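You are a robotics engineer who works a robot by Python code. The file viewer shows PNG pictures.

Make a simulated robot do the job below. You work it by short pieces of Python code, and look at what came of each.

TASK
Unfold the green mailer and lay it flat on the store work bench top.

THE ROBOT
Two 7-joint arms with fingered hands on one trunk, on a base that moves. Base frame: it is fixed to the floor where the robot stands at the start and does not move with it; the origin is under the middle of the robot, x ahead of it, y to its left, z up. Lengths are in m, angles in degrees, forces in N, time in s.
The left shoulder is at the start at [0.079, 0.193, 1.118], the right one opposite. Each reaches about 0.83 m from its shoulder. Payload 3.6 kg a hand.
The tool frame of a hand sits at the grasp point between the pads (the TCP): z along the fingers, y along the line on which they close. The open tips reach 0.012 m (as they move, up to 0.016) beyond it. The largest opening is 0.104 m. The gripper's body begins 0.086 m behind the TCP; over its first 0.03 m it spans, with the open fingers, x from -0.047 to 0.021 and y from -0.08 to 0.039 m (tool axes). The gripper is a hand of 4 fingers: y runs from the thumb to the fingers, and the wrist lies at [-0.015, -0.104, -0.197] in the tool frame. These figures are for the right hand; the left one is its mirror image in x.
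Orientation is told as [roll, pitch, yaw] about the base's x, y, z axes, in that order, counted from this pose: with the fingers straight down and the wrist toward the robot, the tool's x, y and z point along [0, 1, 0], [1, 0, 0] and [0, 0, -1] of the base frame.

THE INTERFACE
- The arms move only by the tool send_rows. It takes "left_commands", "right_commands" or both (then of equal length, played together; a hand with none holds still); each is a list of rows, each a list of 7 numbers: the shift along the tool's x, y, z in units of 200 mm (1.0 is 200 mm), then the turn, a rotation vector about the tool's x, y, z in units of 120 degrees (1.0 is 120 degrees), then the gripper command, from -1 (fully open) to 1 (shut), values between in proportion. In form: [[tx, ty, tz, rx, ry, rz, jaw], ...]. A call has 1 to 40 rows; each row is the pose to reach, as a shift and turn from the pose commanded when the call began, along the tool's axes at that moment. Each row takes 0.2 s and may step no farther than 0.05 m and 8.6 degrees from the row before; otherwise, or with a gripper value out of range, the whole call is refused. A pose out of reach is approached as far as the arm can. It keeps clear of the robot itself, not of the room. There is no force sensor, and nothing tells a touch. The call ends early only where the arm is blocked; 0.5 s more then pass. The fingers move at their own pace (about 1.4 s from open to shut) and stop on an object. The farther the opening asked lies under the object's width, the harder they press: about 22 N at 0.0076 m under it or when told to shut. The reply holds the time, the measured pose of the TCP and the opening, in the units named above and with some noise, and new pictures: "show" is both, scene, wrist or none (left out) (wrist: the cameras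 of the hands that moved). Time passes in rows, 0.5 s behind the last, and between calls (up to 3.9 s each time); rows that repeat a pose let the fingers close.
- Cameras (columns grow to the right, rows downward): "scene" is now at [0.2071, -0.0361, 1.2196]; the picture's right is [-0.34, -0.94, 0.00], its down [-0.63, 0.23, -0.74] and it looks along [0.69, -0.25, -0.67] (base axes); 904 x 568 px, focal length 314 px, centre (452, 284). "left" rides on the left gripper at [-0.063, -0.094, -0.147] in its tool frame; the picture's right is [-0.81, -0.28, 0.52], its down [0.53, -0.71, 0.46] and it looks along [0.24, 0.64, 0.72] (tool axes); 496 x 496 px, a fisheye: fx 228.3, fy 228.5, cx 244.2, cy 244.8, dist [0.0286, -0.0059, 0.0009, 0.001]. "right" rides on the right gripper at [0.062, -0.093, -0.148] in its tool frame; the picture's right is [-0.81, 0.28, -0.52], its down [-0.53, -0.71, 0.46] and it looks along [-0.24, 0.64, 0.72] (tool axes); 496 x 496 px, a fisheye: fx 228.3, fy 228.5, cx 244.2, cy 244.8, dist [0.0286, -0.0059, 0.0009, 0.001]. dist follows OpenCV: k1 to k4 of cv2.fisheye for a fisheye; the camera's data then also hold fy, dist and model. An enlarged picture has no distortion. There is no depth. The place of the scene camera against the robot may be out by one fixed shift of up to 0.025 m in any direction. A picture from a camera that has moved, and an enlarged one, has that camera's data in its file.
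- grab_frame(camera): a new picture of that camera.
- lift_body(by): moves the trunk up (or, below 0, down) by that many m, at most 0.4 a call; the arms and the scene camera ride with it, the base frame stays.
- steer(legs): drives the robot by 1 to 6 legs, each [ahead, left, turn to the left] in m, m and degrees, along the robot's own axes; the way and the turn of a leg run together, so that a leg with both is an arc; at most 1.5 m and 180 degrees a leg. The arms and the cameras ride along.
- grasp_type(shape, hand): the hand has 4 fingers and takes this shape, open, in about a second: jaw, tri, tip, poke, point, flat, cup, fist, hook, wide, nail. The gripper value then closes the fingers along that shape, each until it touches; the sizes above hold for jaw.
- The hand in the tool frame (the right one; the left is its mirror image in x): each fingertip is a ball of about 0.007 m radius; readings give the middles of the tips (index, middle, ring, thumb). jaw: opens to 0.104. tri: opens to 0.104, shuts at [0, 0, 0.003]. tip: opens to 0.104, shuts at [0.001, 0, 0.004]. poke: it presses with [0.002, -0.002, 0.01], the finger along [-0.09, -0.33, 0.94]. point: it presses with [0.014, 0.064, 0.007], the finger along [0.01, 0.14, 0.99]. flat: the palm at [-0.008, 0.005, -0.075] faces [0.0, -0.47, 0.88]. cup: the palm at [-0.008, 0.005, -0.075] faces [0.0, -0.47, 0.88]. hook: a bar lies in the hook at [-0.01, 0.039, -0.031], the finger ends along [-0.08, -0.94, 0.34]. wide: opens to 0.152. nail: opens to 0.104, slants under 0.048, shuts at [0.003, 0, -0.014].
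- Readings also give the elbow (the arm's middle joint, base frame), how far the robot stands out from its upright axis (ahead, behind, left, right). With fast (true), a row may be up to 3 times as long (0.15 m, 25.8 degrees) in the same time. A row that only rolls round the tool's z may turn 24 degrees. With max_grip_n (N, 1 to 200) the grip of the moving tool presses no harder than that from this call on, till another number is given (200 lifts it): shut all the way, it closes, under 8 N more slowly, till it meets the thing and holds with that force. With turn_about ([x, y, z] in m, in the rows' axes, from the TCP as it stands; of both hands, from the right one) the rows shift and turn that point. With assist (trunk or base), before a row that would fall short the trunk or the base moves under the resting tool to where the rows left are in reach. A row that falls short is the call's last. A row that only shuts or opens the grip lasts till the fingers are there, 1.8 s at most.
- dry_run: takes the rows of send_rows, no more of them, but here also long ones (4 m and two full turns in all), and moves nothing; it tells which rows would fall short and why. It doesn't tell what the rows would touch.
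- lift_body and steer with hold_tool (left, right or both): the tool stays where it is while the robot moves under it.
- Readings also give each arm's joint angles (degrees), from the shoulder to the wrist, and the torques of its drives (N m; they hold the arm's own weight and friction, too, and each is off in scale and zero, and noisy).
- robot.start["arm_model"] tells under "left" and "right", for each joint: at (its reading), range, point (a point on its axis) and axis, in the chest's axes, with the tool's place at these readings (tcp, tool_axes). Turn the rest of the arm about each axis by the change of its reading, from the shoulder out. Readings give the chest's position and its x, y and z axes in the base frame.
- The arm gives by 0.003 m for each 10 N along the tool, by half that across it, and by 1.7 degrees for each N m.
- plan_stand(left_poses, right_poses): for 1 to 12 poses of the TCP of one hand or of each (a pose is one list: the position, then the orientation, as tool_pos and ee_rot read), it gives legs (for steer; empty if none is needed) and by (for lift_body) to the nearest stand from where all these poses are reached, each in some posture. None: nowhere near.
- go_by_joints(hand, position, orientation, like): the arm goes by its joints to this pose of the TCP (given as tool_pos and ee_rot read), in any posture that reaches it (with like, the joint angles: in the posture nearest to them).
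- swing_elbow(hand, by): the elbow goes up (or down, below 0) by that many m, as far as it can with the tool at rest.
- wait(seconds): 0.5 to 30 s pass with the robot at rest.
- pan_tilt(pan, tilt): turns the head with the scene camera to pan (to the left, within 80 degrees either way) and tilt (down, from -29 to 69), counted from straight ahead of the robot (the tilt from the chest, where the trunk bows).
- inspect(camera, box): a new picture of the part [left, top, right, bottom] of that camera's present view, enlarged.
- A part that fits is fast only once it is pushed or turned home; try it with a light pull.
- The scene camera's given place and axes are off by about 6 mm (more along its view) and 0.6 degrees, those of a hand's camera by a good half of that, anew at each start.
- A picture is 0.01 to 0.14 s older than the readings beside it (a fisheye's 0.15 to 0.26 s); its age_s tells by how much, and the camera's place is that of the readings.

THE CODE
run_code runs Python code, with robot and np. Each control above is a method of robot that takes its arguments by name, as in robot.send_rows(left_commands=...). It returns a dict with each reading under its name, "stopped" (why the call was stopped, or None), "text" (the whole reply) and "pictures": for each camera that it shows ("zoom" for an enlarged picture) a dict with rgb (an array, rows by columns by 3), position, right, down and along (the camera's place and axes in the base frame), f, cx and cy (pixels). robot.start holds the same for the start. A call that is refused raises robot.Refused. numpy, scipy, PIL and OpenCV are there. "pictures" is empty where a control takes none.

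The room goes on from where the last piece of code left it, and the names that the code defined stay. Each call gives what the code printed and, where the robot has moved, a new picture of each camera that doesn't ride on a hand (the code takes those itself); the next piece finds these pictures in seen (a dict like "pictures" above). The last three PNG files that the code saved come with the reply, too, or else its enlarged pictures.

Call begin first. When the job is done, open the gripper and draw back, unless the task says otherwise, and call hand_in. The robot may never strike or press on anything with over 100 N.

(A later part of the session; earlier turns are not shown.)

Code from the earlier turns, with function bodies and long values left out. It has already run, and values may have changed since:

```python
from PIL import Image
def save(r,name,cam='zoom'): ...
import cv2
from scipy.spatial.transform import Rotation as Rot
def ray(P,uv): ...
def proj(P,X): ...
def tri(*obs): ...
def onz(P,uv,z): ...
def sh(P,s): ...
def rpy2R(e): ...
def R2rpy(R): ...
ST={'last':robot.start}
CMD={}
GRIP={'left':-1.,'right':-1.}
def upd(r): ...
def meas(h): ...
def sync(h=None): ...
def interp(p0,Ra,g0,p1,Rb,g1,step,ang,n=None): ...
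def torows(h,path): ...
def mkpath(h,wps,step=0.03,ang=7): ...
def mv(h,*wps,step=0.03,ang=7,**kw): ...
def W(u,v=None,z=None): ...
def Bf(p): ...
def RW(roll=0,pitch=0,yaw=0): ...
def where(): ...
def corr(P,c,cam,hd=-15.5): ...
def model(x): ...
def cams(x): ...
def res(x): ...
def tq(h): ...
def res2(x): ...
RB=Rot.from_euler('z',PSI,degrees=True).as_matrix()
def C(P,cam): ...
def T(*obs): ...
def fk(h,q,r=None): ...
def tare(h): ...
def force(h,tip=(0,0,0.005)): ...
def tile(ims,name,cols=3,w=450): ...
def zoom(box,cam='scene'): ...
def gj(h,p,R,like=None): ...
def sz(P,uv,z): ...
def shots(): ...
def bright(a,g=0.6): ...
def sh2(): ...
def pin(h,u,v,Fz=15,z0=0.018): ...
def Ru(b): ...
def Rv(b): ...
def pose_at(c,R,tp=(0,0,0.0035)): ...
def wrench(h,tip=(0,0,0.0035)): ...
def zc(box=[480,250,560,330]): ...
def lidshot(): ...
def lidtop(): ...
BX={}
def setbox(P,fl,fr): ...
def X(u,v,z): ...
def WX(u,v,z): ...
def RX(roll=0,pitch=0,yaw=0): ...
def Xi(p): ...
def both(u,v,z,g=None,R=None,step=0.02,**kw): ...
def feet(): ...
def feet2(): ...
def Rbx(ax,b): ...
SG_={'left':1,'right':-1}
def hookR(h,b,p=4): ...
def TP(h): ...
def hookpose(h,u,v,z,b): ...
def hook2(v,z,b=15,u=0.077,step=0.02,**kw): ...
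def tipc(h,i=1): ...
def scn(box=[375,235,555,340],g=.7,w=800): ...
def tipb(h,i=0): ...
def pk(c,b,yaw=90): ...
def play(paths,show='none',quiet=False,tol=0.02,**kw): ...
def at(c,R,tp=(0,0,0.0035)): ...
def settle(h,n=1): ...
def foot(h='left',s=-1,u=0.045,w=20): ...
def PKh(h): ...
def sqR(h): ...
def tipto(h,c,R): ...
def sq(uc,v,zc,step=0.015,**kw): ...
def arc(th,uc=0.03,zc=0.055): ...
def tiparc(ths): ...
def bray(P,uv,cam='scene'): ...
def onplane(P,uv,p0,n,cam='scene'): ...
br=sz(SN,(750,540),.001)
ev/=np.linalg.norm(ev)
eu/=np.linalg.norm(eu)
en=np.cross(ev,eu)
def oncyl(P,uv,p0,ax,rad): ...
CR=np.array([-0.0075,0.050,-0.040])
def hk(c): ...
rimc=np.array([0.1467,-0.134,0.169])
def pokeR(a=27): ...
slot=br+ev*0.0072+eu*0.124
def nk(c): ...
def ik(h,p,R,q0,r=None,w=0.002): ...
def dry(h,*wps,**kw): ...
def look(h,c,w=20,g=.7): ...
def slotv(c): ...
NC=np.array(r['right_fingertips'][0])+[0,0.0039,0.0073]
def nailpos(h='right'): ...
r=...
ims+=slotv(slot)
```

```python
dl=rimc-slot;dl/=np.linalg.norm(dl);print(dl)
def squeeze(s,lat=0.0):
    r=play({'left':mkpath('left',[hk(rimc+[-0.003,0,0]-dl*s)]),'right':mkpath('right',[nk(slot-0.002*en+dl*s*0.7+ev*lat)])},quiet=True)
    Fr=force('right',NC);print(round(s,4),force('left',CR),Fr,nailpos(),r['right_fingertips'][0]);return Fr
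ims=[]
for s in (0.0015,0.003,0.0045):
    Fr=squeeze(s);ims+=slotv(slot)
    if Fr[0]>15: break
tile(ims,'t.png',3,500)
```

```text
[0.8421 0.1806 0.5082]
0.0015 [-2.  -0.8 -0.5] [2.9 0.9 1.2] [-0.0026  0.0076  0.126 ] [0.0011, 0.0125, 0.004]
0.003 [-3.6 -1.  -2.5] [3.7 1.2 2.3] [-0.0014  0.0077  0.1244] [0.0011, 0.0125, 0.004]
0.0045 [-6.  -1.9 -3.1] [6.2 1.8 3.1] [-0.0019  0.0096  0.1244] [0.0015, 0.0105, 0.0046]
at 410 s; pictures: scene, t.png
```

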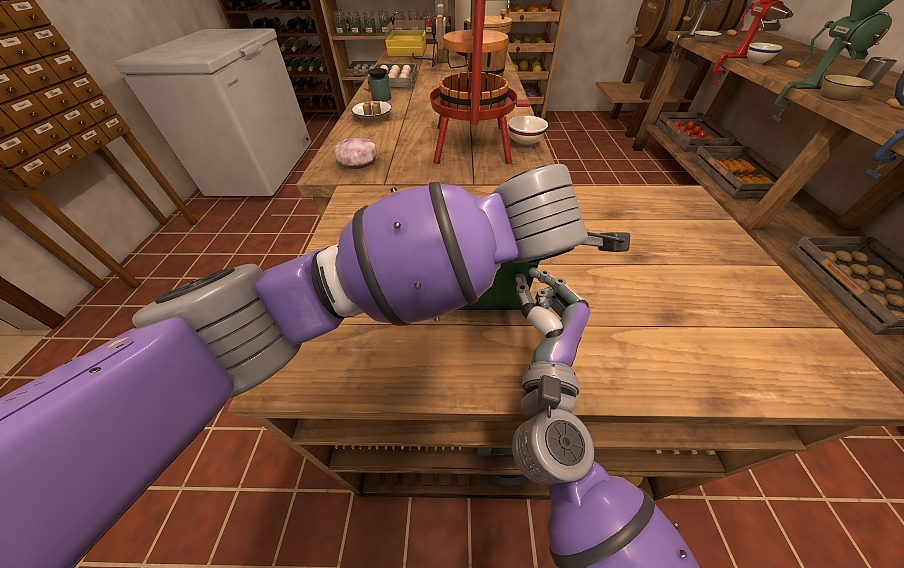

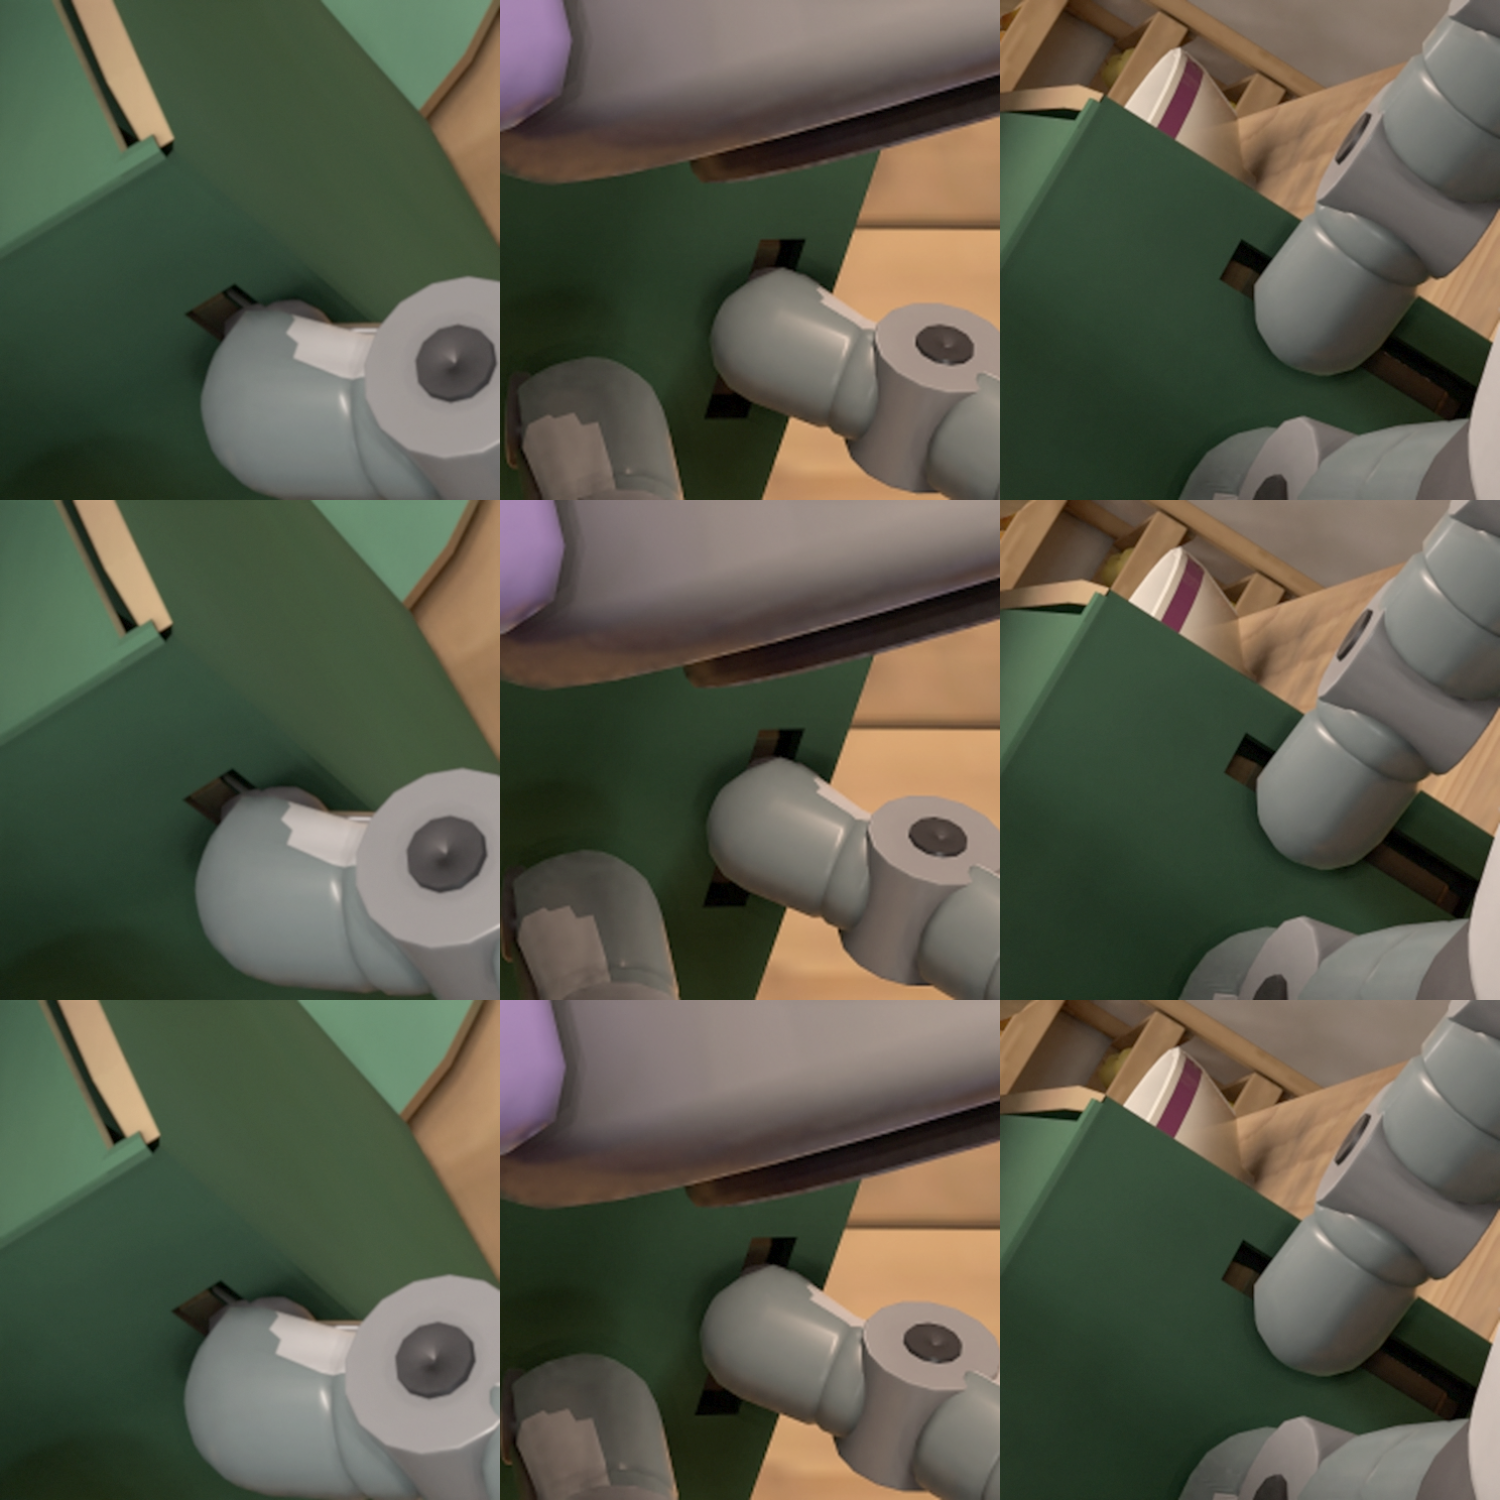

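```python
slot2=br+ev*0.0072+eu*0.038
def slotv2(): return [look('left',slot,14),look('scene',slot2,9,.5),look('left',rimc+[0,-0.017,-0.01],22)]
ims=slotv2()
for s in (0.0065,0.0085,0.0105,0.0125):
    Fr=squeeze(s)
    if s in (0.0085,0.0125) or Fr[0]>20: ims+=slotv2()
    if Fr[0]>20: break
tile(ims,'t.png',3,500)
```

```text
0.0065 [-9.1 -1.9 -4. ] [7.9 2.4 4. ] [-0.0014  0.0096  0.1243] [0.0015, 0.0105, 0.0046]
0.0085 [-11.2  -3.   -6.2] [9.4 3.  5.9] [-0.0011  0.0099  0.1242] [0.0014, 0.01, 0.004]
0.0105 [-13.7  -3.6  -8.1] [12.4  3.6  6.8] [-0.0016  0.0105  0.125 ] [0.0017, 0.0108, 0.0031]
0.0125 [-15.5  -4.1  -9.4] [13.6  3.9  8.7] [0.0006 0.0099 0.1228] [-0.0005, 0.0125, 0.0048]
at 413 s; pictures: scene, t.png
```

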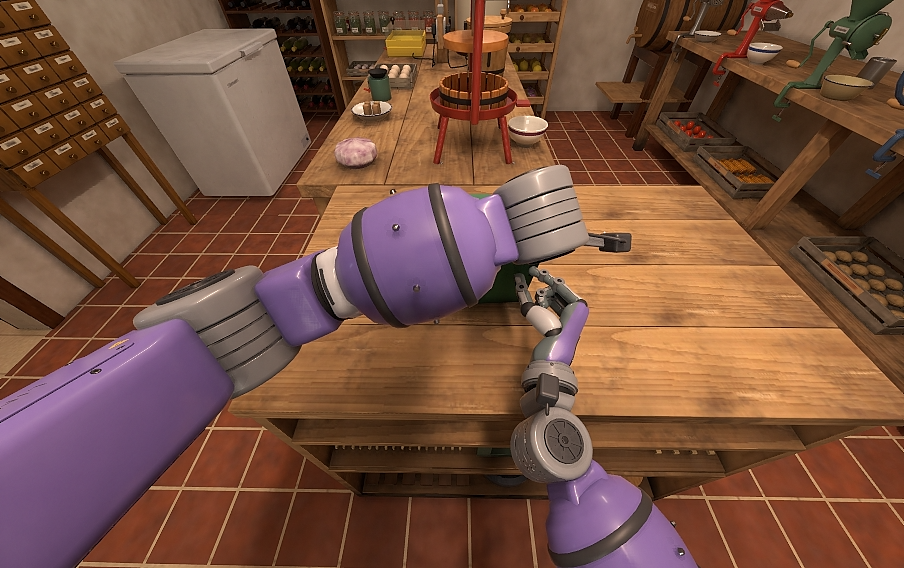

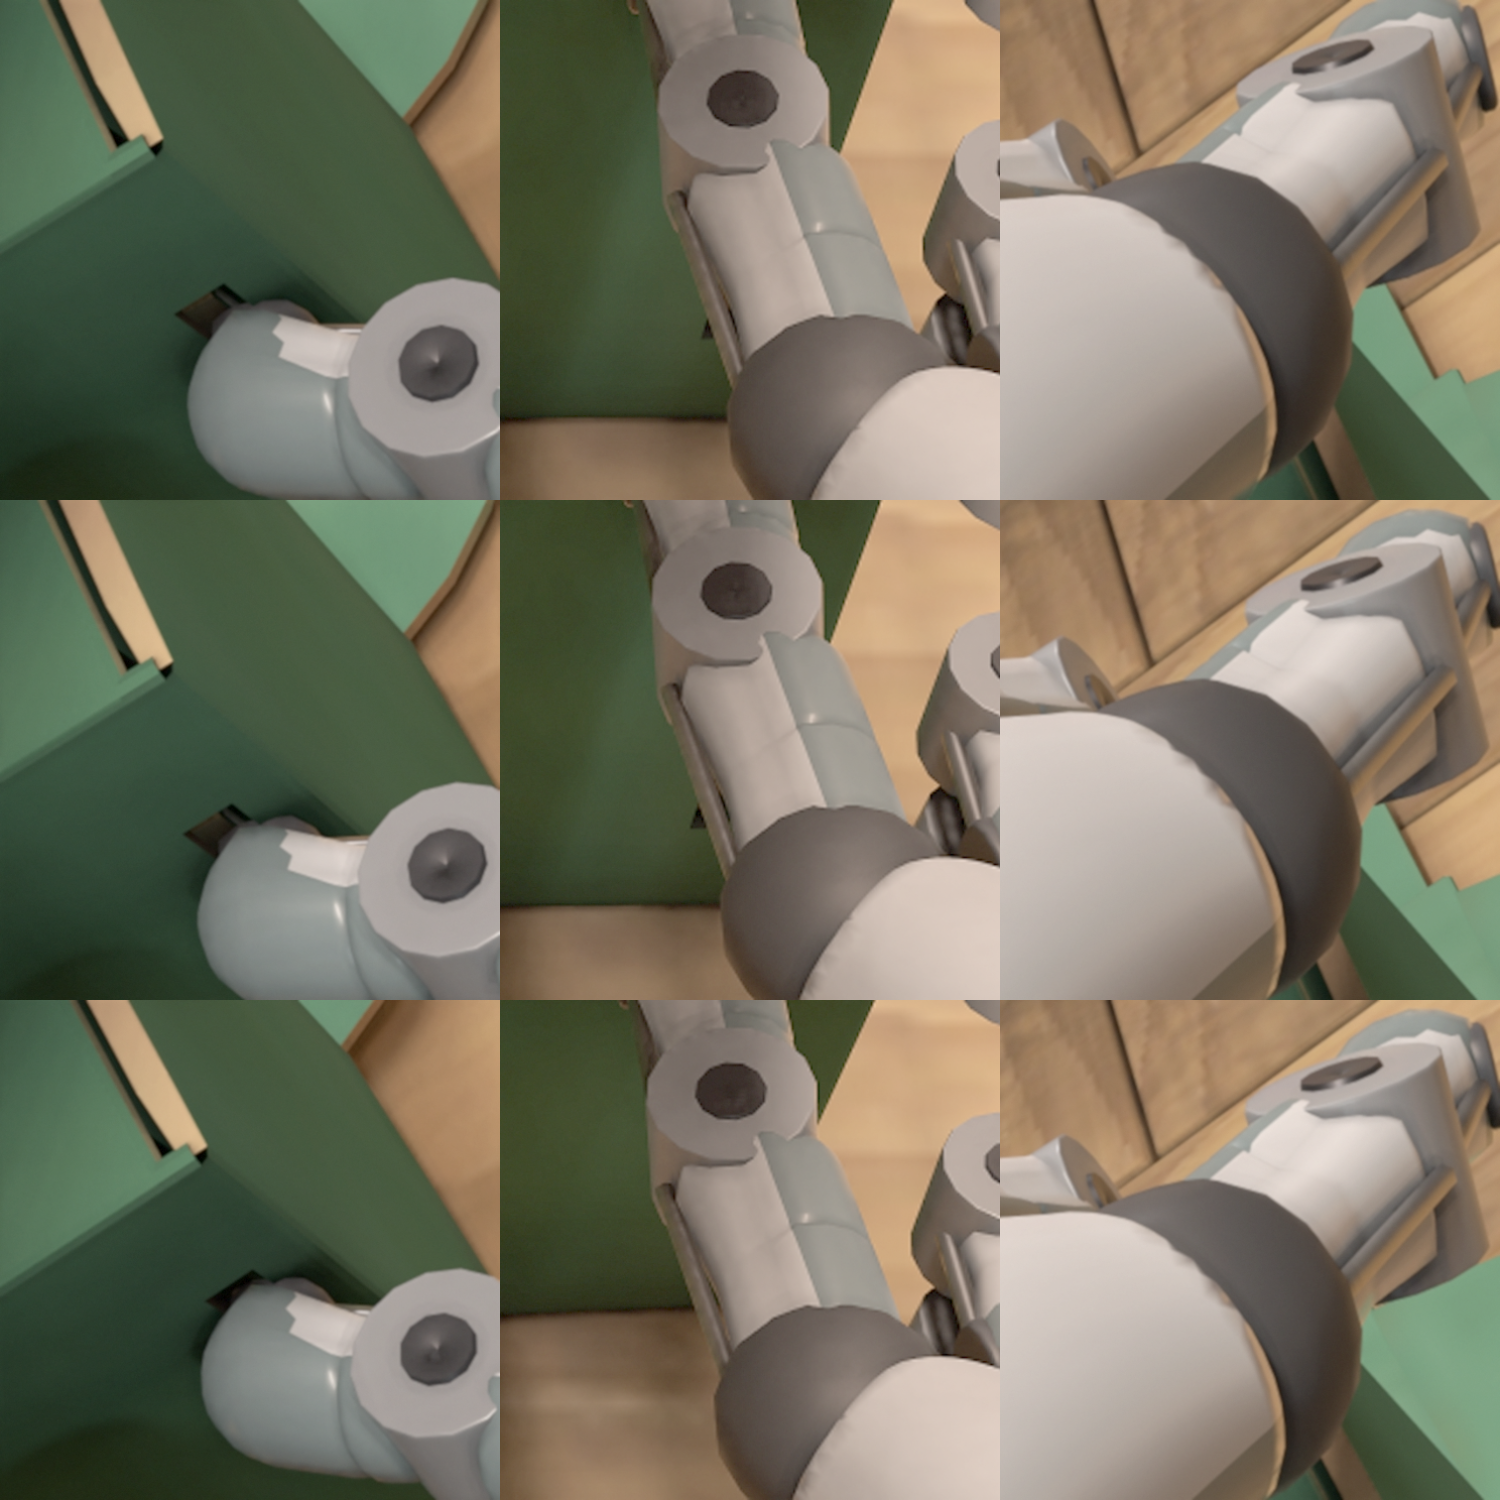

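```python
r=robot.grab_frame(camera='right');save(r,'r.png','right');r=robot.grab_frame(camera='left');save(r,'l.png','left');
tile([look('right',slot+[0,0,-0.012],22,.55),look('left',slot,10,.5),look('scene',slot,10,.5)],'t.png',3,600)
```

```text
at 413 s; pictures: r.png, l.png, t.png
```

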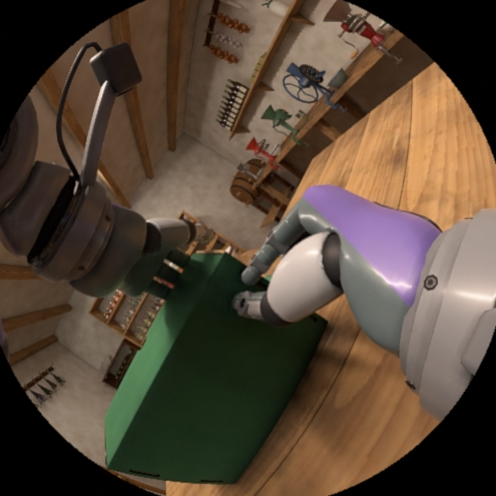

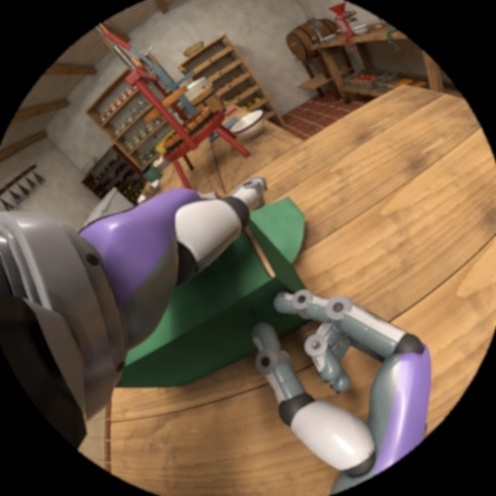

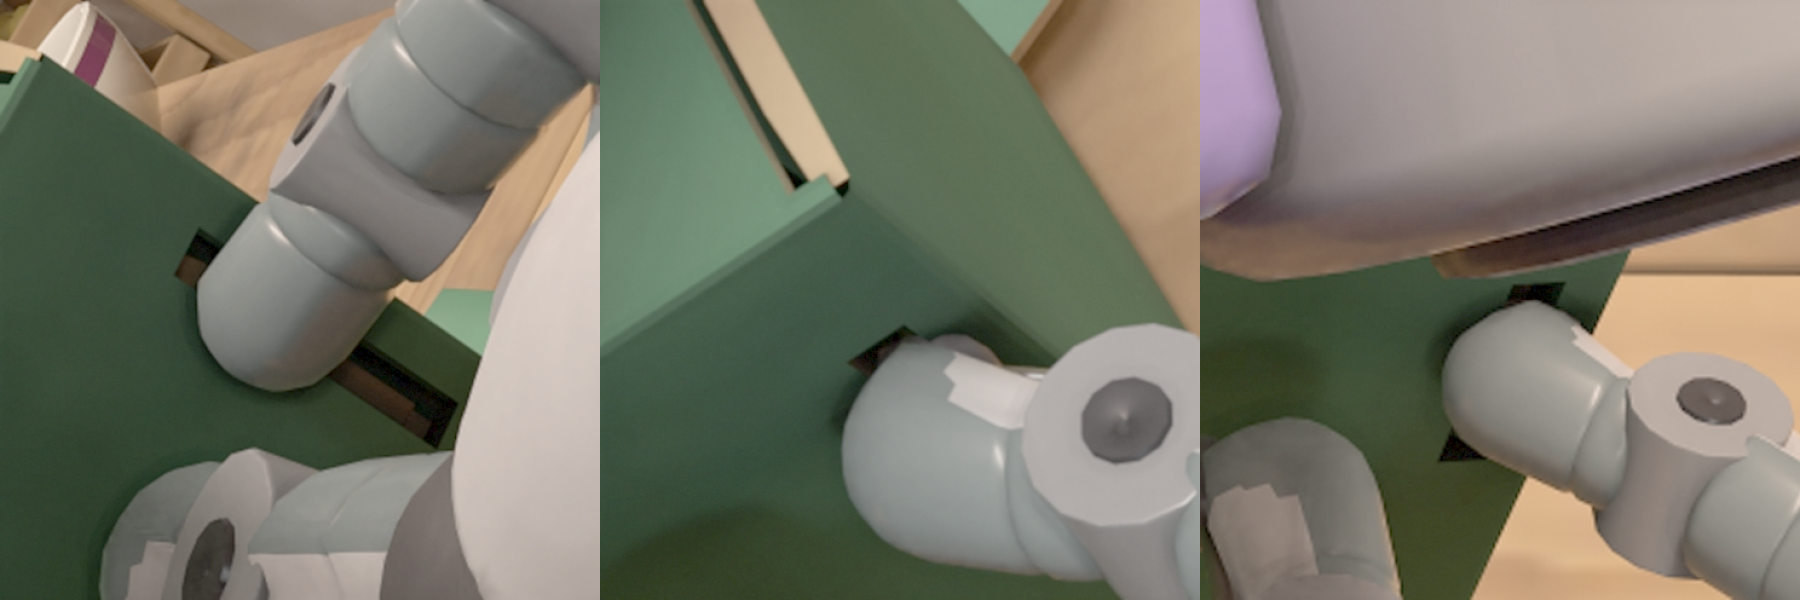

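```python
ims=[look('right',slot+[0,0,-0.012],16,.5)]
for s in (0.0145,0.0165,0.0185,0.0205,0.0225):
    Fr=squeeze(s);ims.append(look('right',slot+[0,0,-0.012],16,.5))
    if np.linalg.norm(Fr)>28 or np.linalg.norm(Fr)<8: break
tile(ims,'t.png',3,500)
r=robot.grab_frame(camera='left');save(r,'l.png','left');
```

```text
0.0145 [-17.2  -5.   -9.8] [15.3  4.8  9.6] [0.0003 0.0083 0.123 ] [0.0, 0.0132, 0.0036]
0.0165 [-18.8  -6.3 -12.1] [16.2  5.8 10.7] [0.0004 0.0091 0.1241] [0.0009, 0.0126, 0.0041]
0.0185 [-22.8  -6.5 -12.9] [18.8  6.5 12.1] [-0.0008  0.01    0.1239] [0.001, 0.0097, 0.0044]
0.0205 [-25.1  -7.2 -15.1] [22.8  7.  13.8] [-0.0003  0.0086  0.1237] [0.001, 0.0104, 0.0043]
0.0225 [-27.   -8.7 -18.8] [23.3  7.6 16.3] [0.0015 0.0084 0.1233] [0.001, 0.0104, 0.0043]
at 416 s; pictures: scene, t.png, l.png
```

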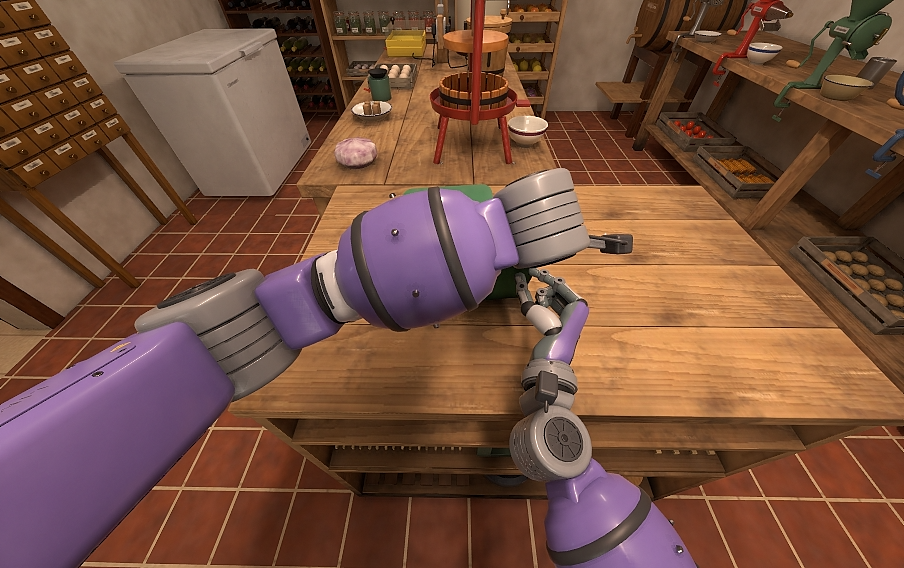

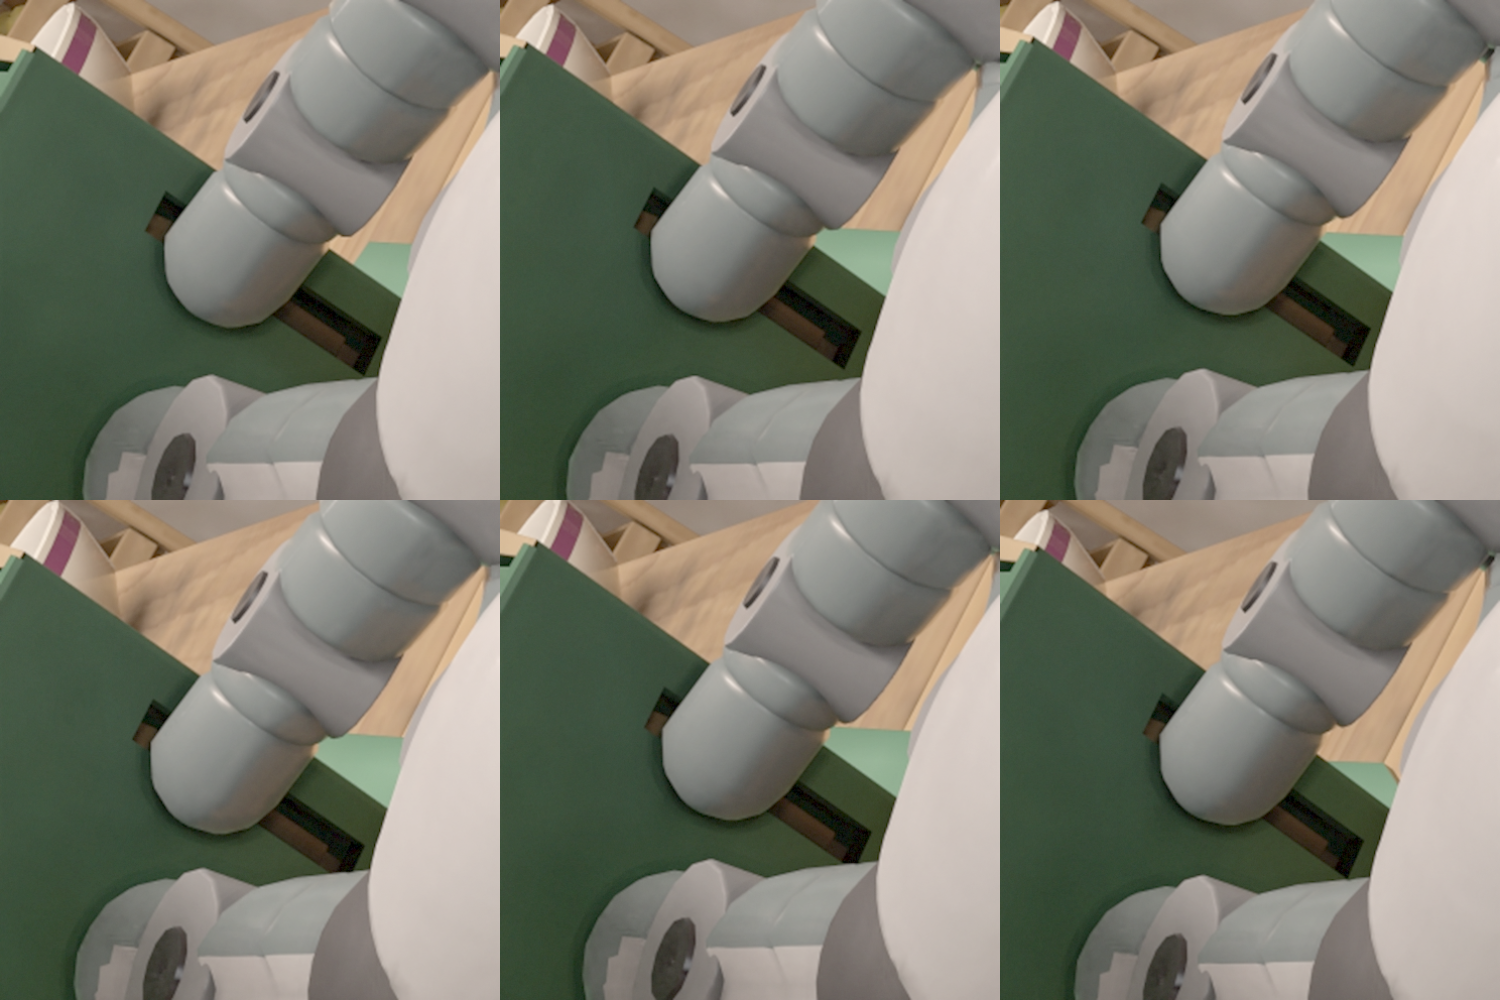

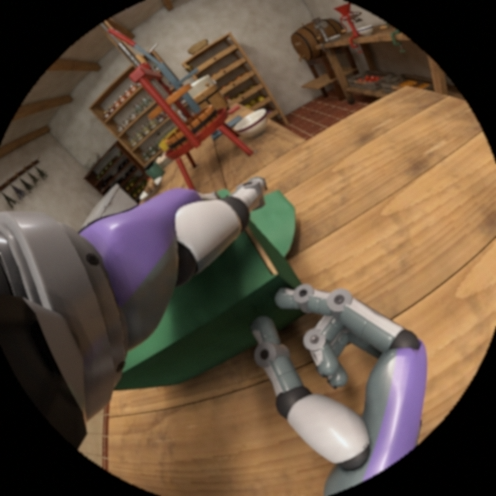

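```python
ims=[look('left',slot,9,.6),look('left',slot+[0,0.02,0],30,.6)]
for s in (0.018,0.013,0.008,0.004,0.0): squeeze(s)
r=mv('right',nk(slot-0.03*en),quiet=True,step=0.008)
ims+=[look('left',slot,14,.5),look('right',slot,25,.5)]
tile(ims,'t.png',2,700)
```

```text
0.018 [-21.3  -6.4 -15.5] [20.4  5.6 13.6] [0.0015 0.0065 0.1218] [-0.0001, 0.0126, 0.0037]
0.013 [-17.4  -4.6 -10.2] [16.1  4.4  9.9] [0.0009 0.0063 0.1226] [0.0006, 0.0142, 0.0041]
0.008 [-11.6  -2.2  -6.3] [11.8  2.5  6.2] [0.0003 0.0069 0.1239] [0.0002, 0.0148, 0.0048]
0.004 [-4.6 -1.2 -2.5] [6.5 1.4 2.9] [0.0009 0.0074 0.1252] [0.0002, 0.0148, 0.0048]
0.0 [-0.6  0.2  0.8] [ 1.   0.4 -0.1] [-0.001   0.0059  0.124 ] [0.0006, 0.0152, 0.004]
at 421 s; pictures: scene, t.png
```

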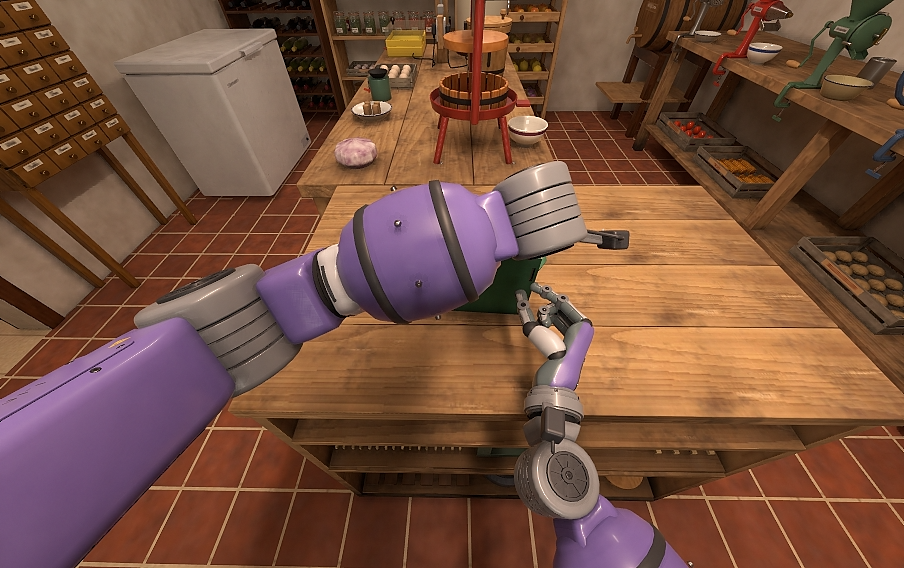

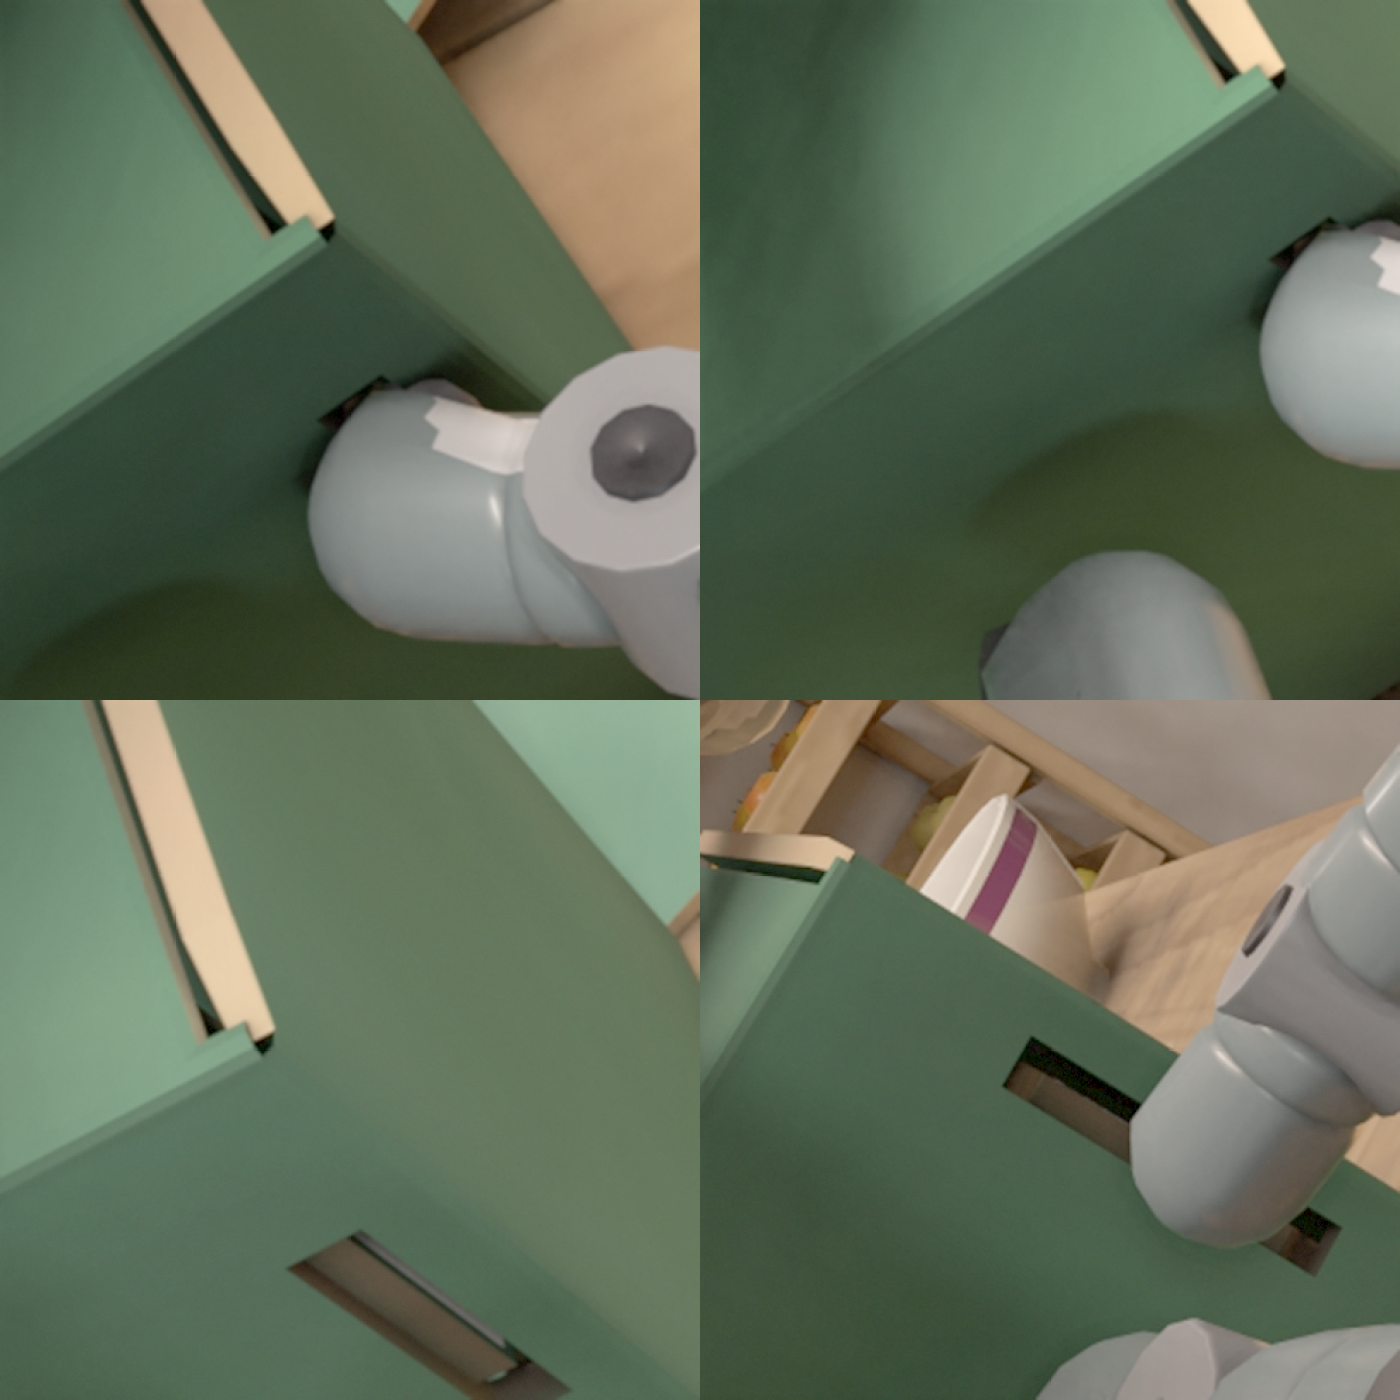

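```python
r=mv('left',hk(rimc+[0.04,0,0]),hk(rimc+[0.04,0,0.06]),hk(rimc+[0.0,0.2,0.08]),(W(0.05,0.2,0.2),RW(0,0,-60)),step=0.025)
r=mv('right',nk(slot+[-0.06,-0.12,0.03]))
d=dry('right',(W(0.05,-0.26,0.17),sqR('right')))
SO=zoom([370,200,555,326]);Image.fromarray(bright(SO['rgb'],.7)).save('z1.png')
```

```text
left err [ 1.3 -0.   0.4] mm 0.6 deg gap 0.0398 q [89.3, 57.7, -46.3, 99.5, 95.1, -77.9, -26.1]
right err [-2.4  2.3  0. ] mm 0.3 deg gap 0.0107 q [-1.8, 31.2, -8.3, 131.9, 111.3, 36.7, -1.7]
every row is in reach
right fingertips at the last pose, as now bent (base frame): [[0.505, -0.451, 0.996], [0.495, -0.498, 1.022], [0.505, -0.513, 1.022], [0.492, -0.467, 0.981]]
at 428 s; pictures: scene, z1.png
```

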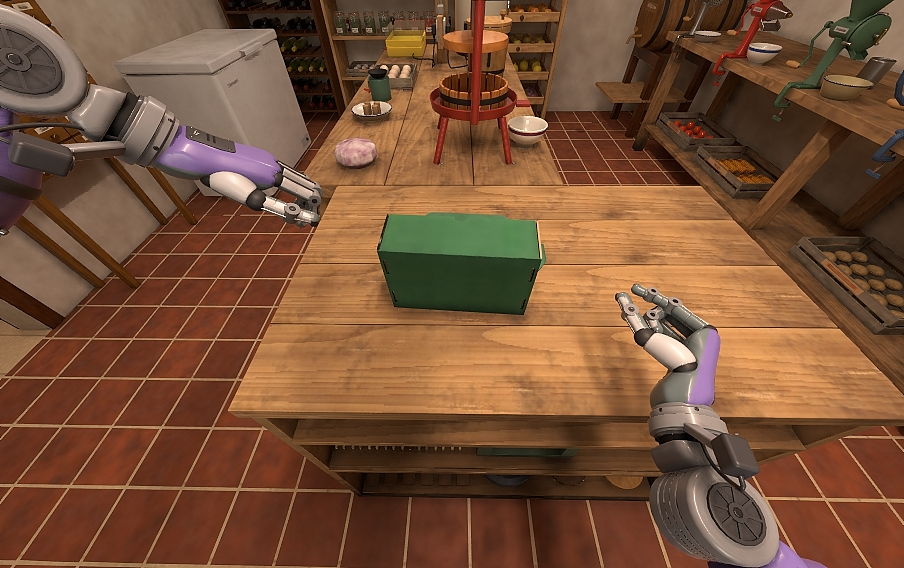

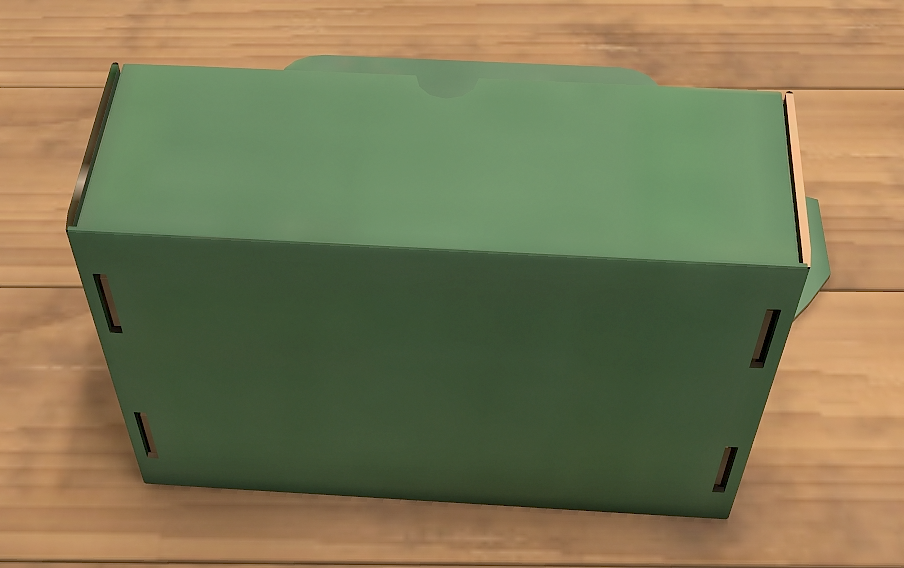

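```python
bl=sz(SO,(145,483),.001);br=sz(SO,(728,518),.001);print(bl,br)
d=bl-br;BX['yaw']=np.degrees(np.arctan2(-d[0],d[1]));BX['R']=Rot.from_euler('z',BX['yaw'],degrees=True).as_matrix();BX['o']=(bl+br)/2*[1,1,0]-BX['R']@[0.156,0,0];print(BX['o'],BX['yaw'])
r=mv('right',(W(0.05,-0.26,0.17),sqR('right')))
for h in ('left','right'): upd(robot.grasp_type(shape='poke',hand=h));GRIP[h]=-1
u,z=arc(84)
r=play({h:mkpath(h,[tipto(h,X(u-0.02,SG_[h]*0.18,z+0.03),sqR(h)),tipto(h,X(u,SG_[h]*0.145,z),sqR(h))]) for h in SG_})
for h in SG_: print(settle(h))
sq(u,0.134,z);tare('left');tare('right')
for v in np.arange(0.130,0.115,-0.002):
    sq(u,v,z);Fl=force('left');Fr=force('right');print(round(v,3),tipc('left',0),tipc('right',0),Fl,Fr)
    if (Fr[1]-Fl[1])/2>5: break
VS=v
r=tiparc(np.arange(80,-1,-4));print(force('left'),force('right'))
```

```text
[0.0898 0.0809 0.001 ] [ 0.074  -0.1564  0.001 ]
[-0.0738 -0.0275  0.    ] -3.790050414746937
right err [-1.4  0.8  0.4] mm 0.5 deg gap 0.0107 q [74.6, 65.4, -51.0, 79.6, -28.4, 67.8, 105.2]
left err [ 2.7 -0.7 -1.7] mm 0.2 deg gap 0.0 q [78.1, 32.0, -35.8, 56.1, 122.4, -73.8, -68.6]
right err [-0.3  2.2  1.1] mm 0.4 deg gap 0.0 q [80.9, 48.0, -55.2, 65.8, -36.0, 65.2, 105.4]
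[-0.0013  0.0004 -0.0004]
[-0.0002 -0.0003  0.    ]
0.13 [0.1972 0.1291 0.1346] [ 0.1994 -0.129   0.1308] [-0.7  1.2  0.7] [-0.  -0.5  0.1]
0.128 [0.1954 0.1282 0.1318] [ 0.1996 -0.1294  0.1328] [-0.6 -0.2  0.4] [-0.1  0.7 -0.2]
0.126 [0.1949 0.1283 0.1337] [ 0.1975 -0.1281  0.1311] [-0.8 -1.8 -0.4] [-0.2  2.  -0.4]
0.124 [0.1944 0.1283 0.1312] [ 0.1967 -0.1283  0.1295] [-0.6 -3.2 -0.1] [-0.3  2.9 -0.1]
0.122 [0.195  0.1283 0.1315] [ 0.197  -0.1279  0.1299] [-1.4 -5.5 -1.4] [-0.2  4.5 -1.2]
0.12 [0.1957 0.1281 0.1326] [ 0.1961 -0.127   0.1311] [-1.4 -7.5 -0.9] [-0.3  6.9 -0.5]
[ 0.3 -8.  -3.6] [-3.4  6.1 -3.7]
at 447 s; pictures: scene
```

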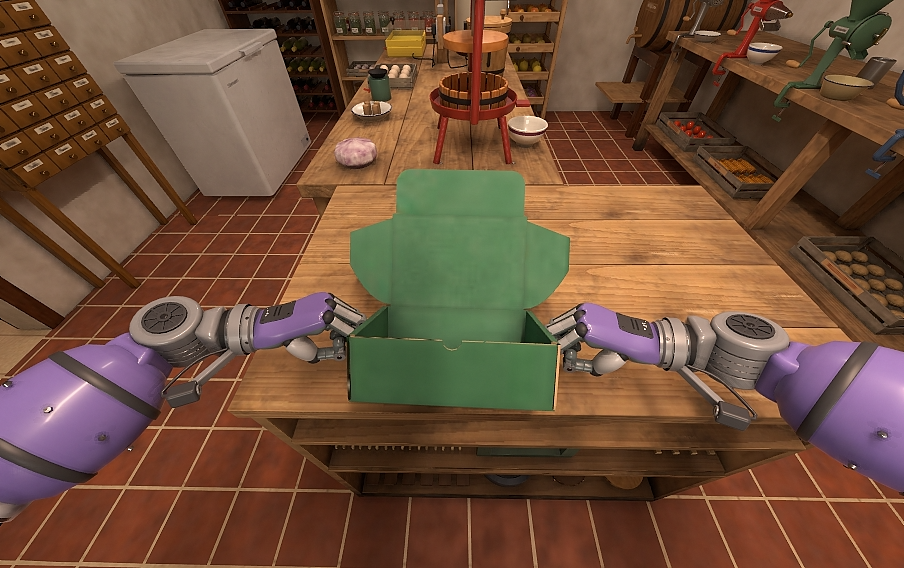

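```python
def bywidth(P,a,b,w):
    o,d1=bray(P,a);o,d2=bray(P,b)
    # both ends at equal height
    k=d1[2]/d2[2];t=w/np.linalg.norm(d1-k*d2);return o+t*d1,o+t*k*d2
SP=zoom([335,285,575,425]);Image.fromarray(bright(SP['rgb'],.8)).save('z1.png')
s=seen['scene']
print(bywidth(s,(350,402),(555,409),0.238),bywidth(s,(388,305),(527,310),0.238),tipb('left'),tipb('right'))
r=robot.grab_frame(camera='left');save(r,'l.png','left');
```

```text
(array([-0.1253,  0.0893,  0.0963]), array([-0.1308, -0.1486,  0.0963])) (array([0.0671, 0.0833, 0.0355]), array([ 0.0582, -0.1545,  0.0355])) [-0.0365  0.0964  0.06  ] [-0.051  -0.1571  0.056 ]
at 447 s; pictures: z1.png, l.png
```

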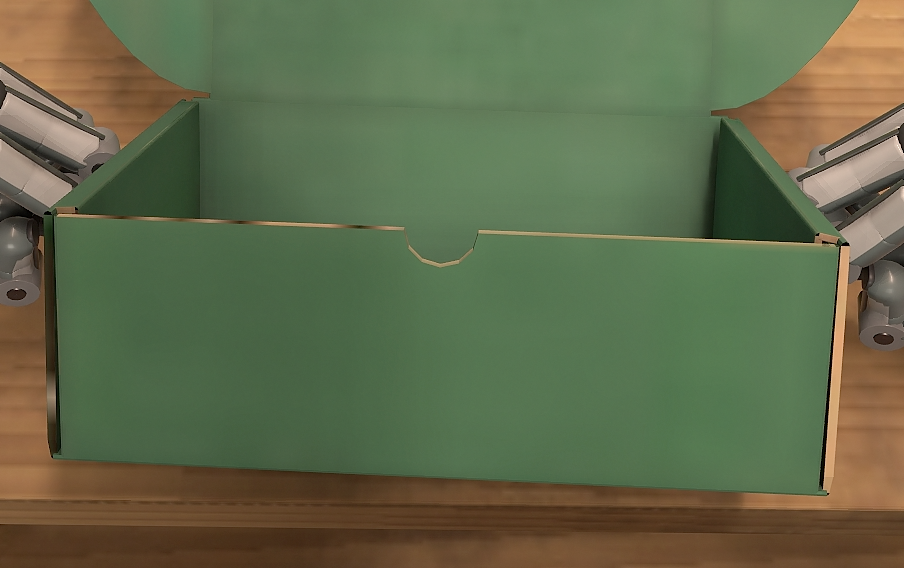

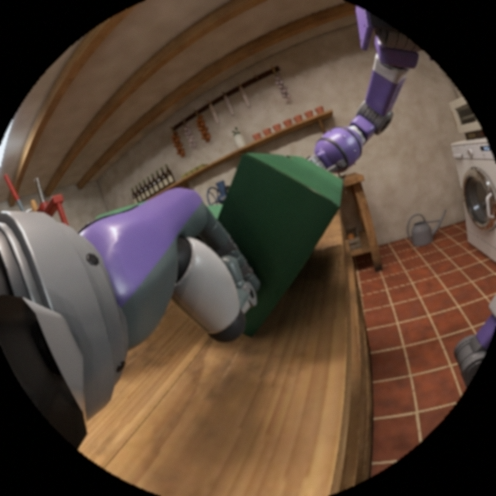

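```python
def shift2(d,step=0.012): return play({h:mkpath(h,[(CMD[h][0]+RB@np.array(d),)],step) for h in SG_},quiet=True)
r=shift2([0.11,0,0]);print(force('left'),force('right'))
r=shift2([0.0,0,-0.022],0.006);print(force('left'),force('right'),tipb('left'),tipb('right'))
r=robot.grab_frame(camera='left');save(r,'l.png','left');
```

```text
[-1.9 -9.5 -0.9] [-0.7  8.3  0. ]
[ -0.3 -10.8  -3.4] [-1.3  9.  -0.7] [0.071  0.0981 0.0354] [ 0.0579 -0.1567  0.0324]
at 451 s; pictures: scene, l.png
```

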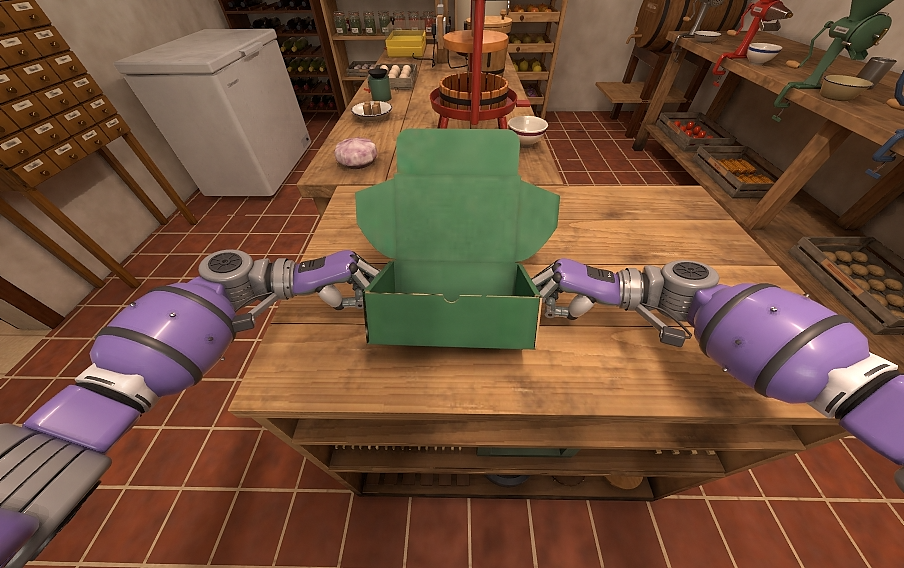

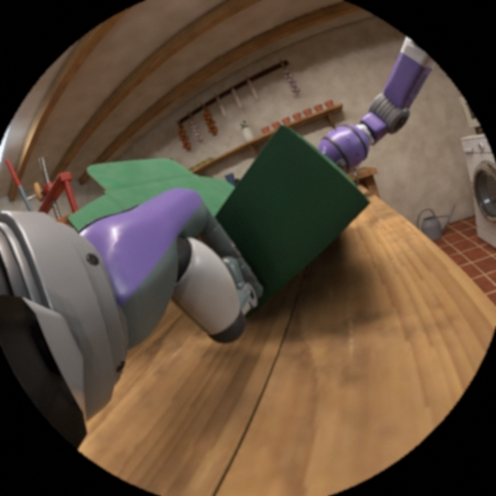

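```python
def spread(d,step): return play({h:mkpath(h,[(CMD[h][0]+RB@BX['R']@np.array([0,SG_[h]*d,0]),)],step) for h in SG_},quiet=True)
r=spread(0.012,0.001);r=spread(0.025,0.01)
r=play({h:mkpath(h,[(CMD[h][0]+RB@np.array([-0.03,SG_[h]*0.02,0.11]),)]) for h in SG_},quiet=True)
SQ=zoom([340,240,560,378]);Image.fromarray(SQ['rgb']).save('z1.png')
```

```text
at 457 s; pictures: scene, z1.png
```

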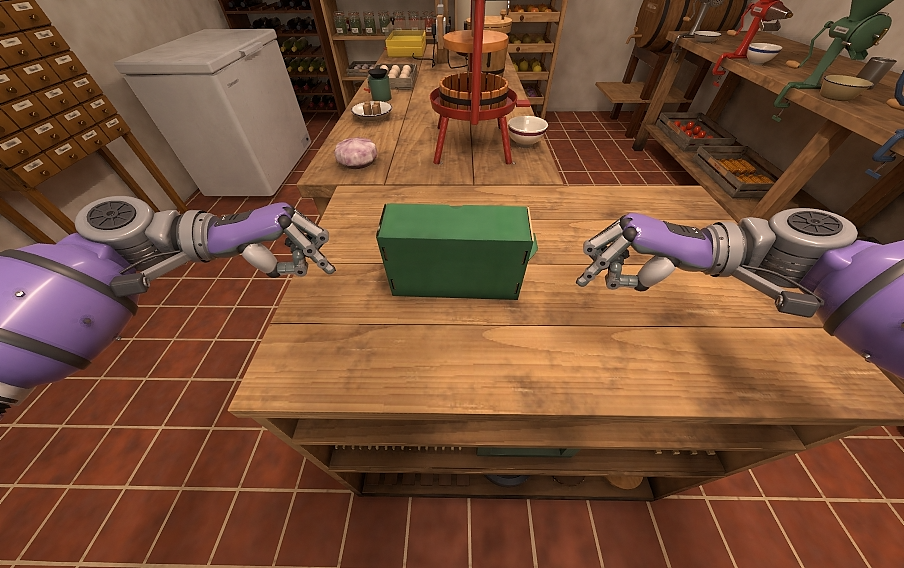

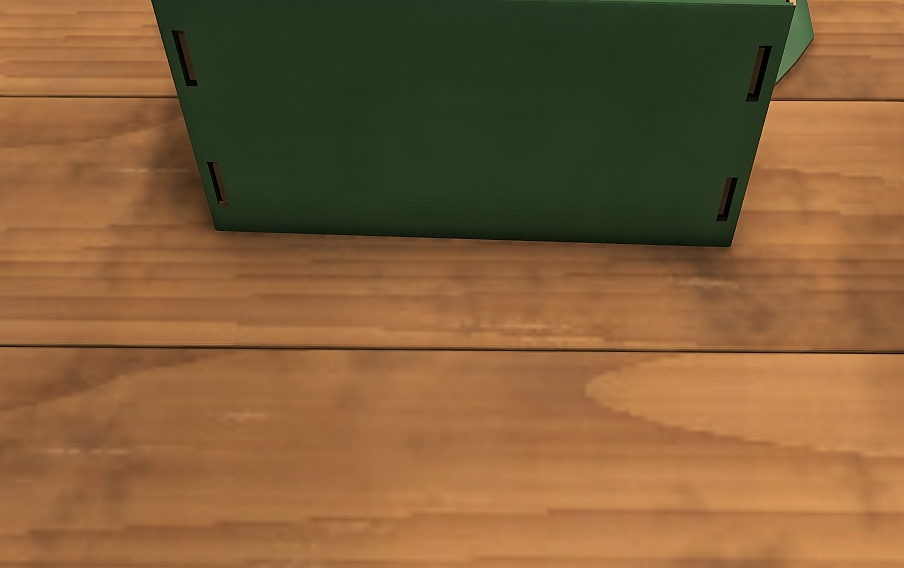

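```python
bl=sz(SQ,(216,230),.001);br=sz(SQ,(731,246),.001);print(bl,br)
d=bl-br;BX['yaw']=np.degrees(np.arctan2(-d[0],d[1]));BX['R']=Rot.from_euler('z',BX['yaw'],degrees=True).as_matrix();BX['o']=(bl+br)/2*[1,1,0]-BX['R']@[0.156,0,0];print(BX['o'],BX['yaw'])
r=upd(robot.steer(legs=[[0.09,0,0]]));sync()
def sqR2(h,th): s=SG_[h];return Rbx('y',-10+th*0.4)@Rbx('x',-s*56)@RX(0,0,-s*84)
def sqp(h,th,v,du=0,uc=0.025,zc=0.06):
    u,z=arc(th,uc,zc);return tipto(h,X(u+du,SG_[h]*v,z),sqR2(h,th))
for h in SG_: dry(h,sqp(h,85,0.17),sqp(h,85,0.125),sqp(h,40,0.125),sqp(h,0,0.125))
```

```text
[0.1166 0.0879 0.001 ] [ 0.109  -0.1502  0.001 ]
[-0.0431 -0.0262  0.    ] -1.8318873615920912
every row is in reach
left fingertips at the last pose, as now bent (base frame): [[0.542, -0.101, 0.881], [0.562, -0.061, 0.906], [0.58, -0.056, 0.91], [0.547, -0.063, 0.902]]
every row is in reach
right fingertips at the last pose, as now bent (base frame): [[0.462, -0.338, 0.88], [0.454, -0.381, 0.906], [0.465, -0.396, 0.908], [0.442, -0.371, 0.901]]
at 458 s; pictures: scene
```

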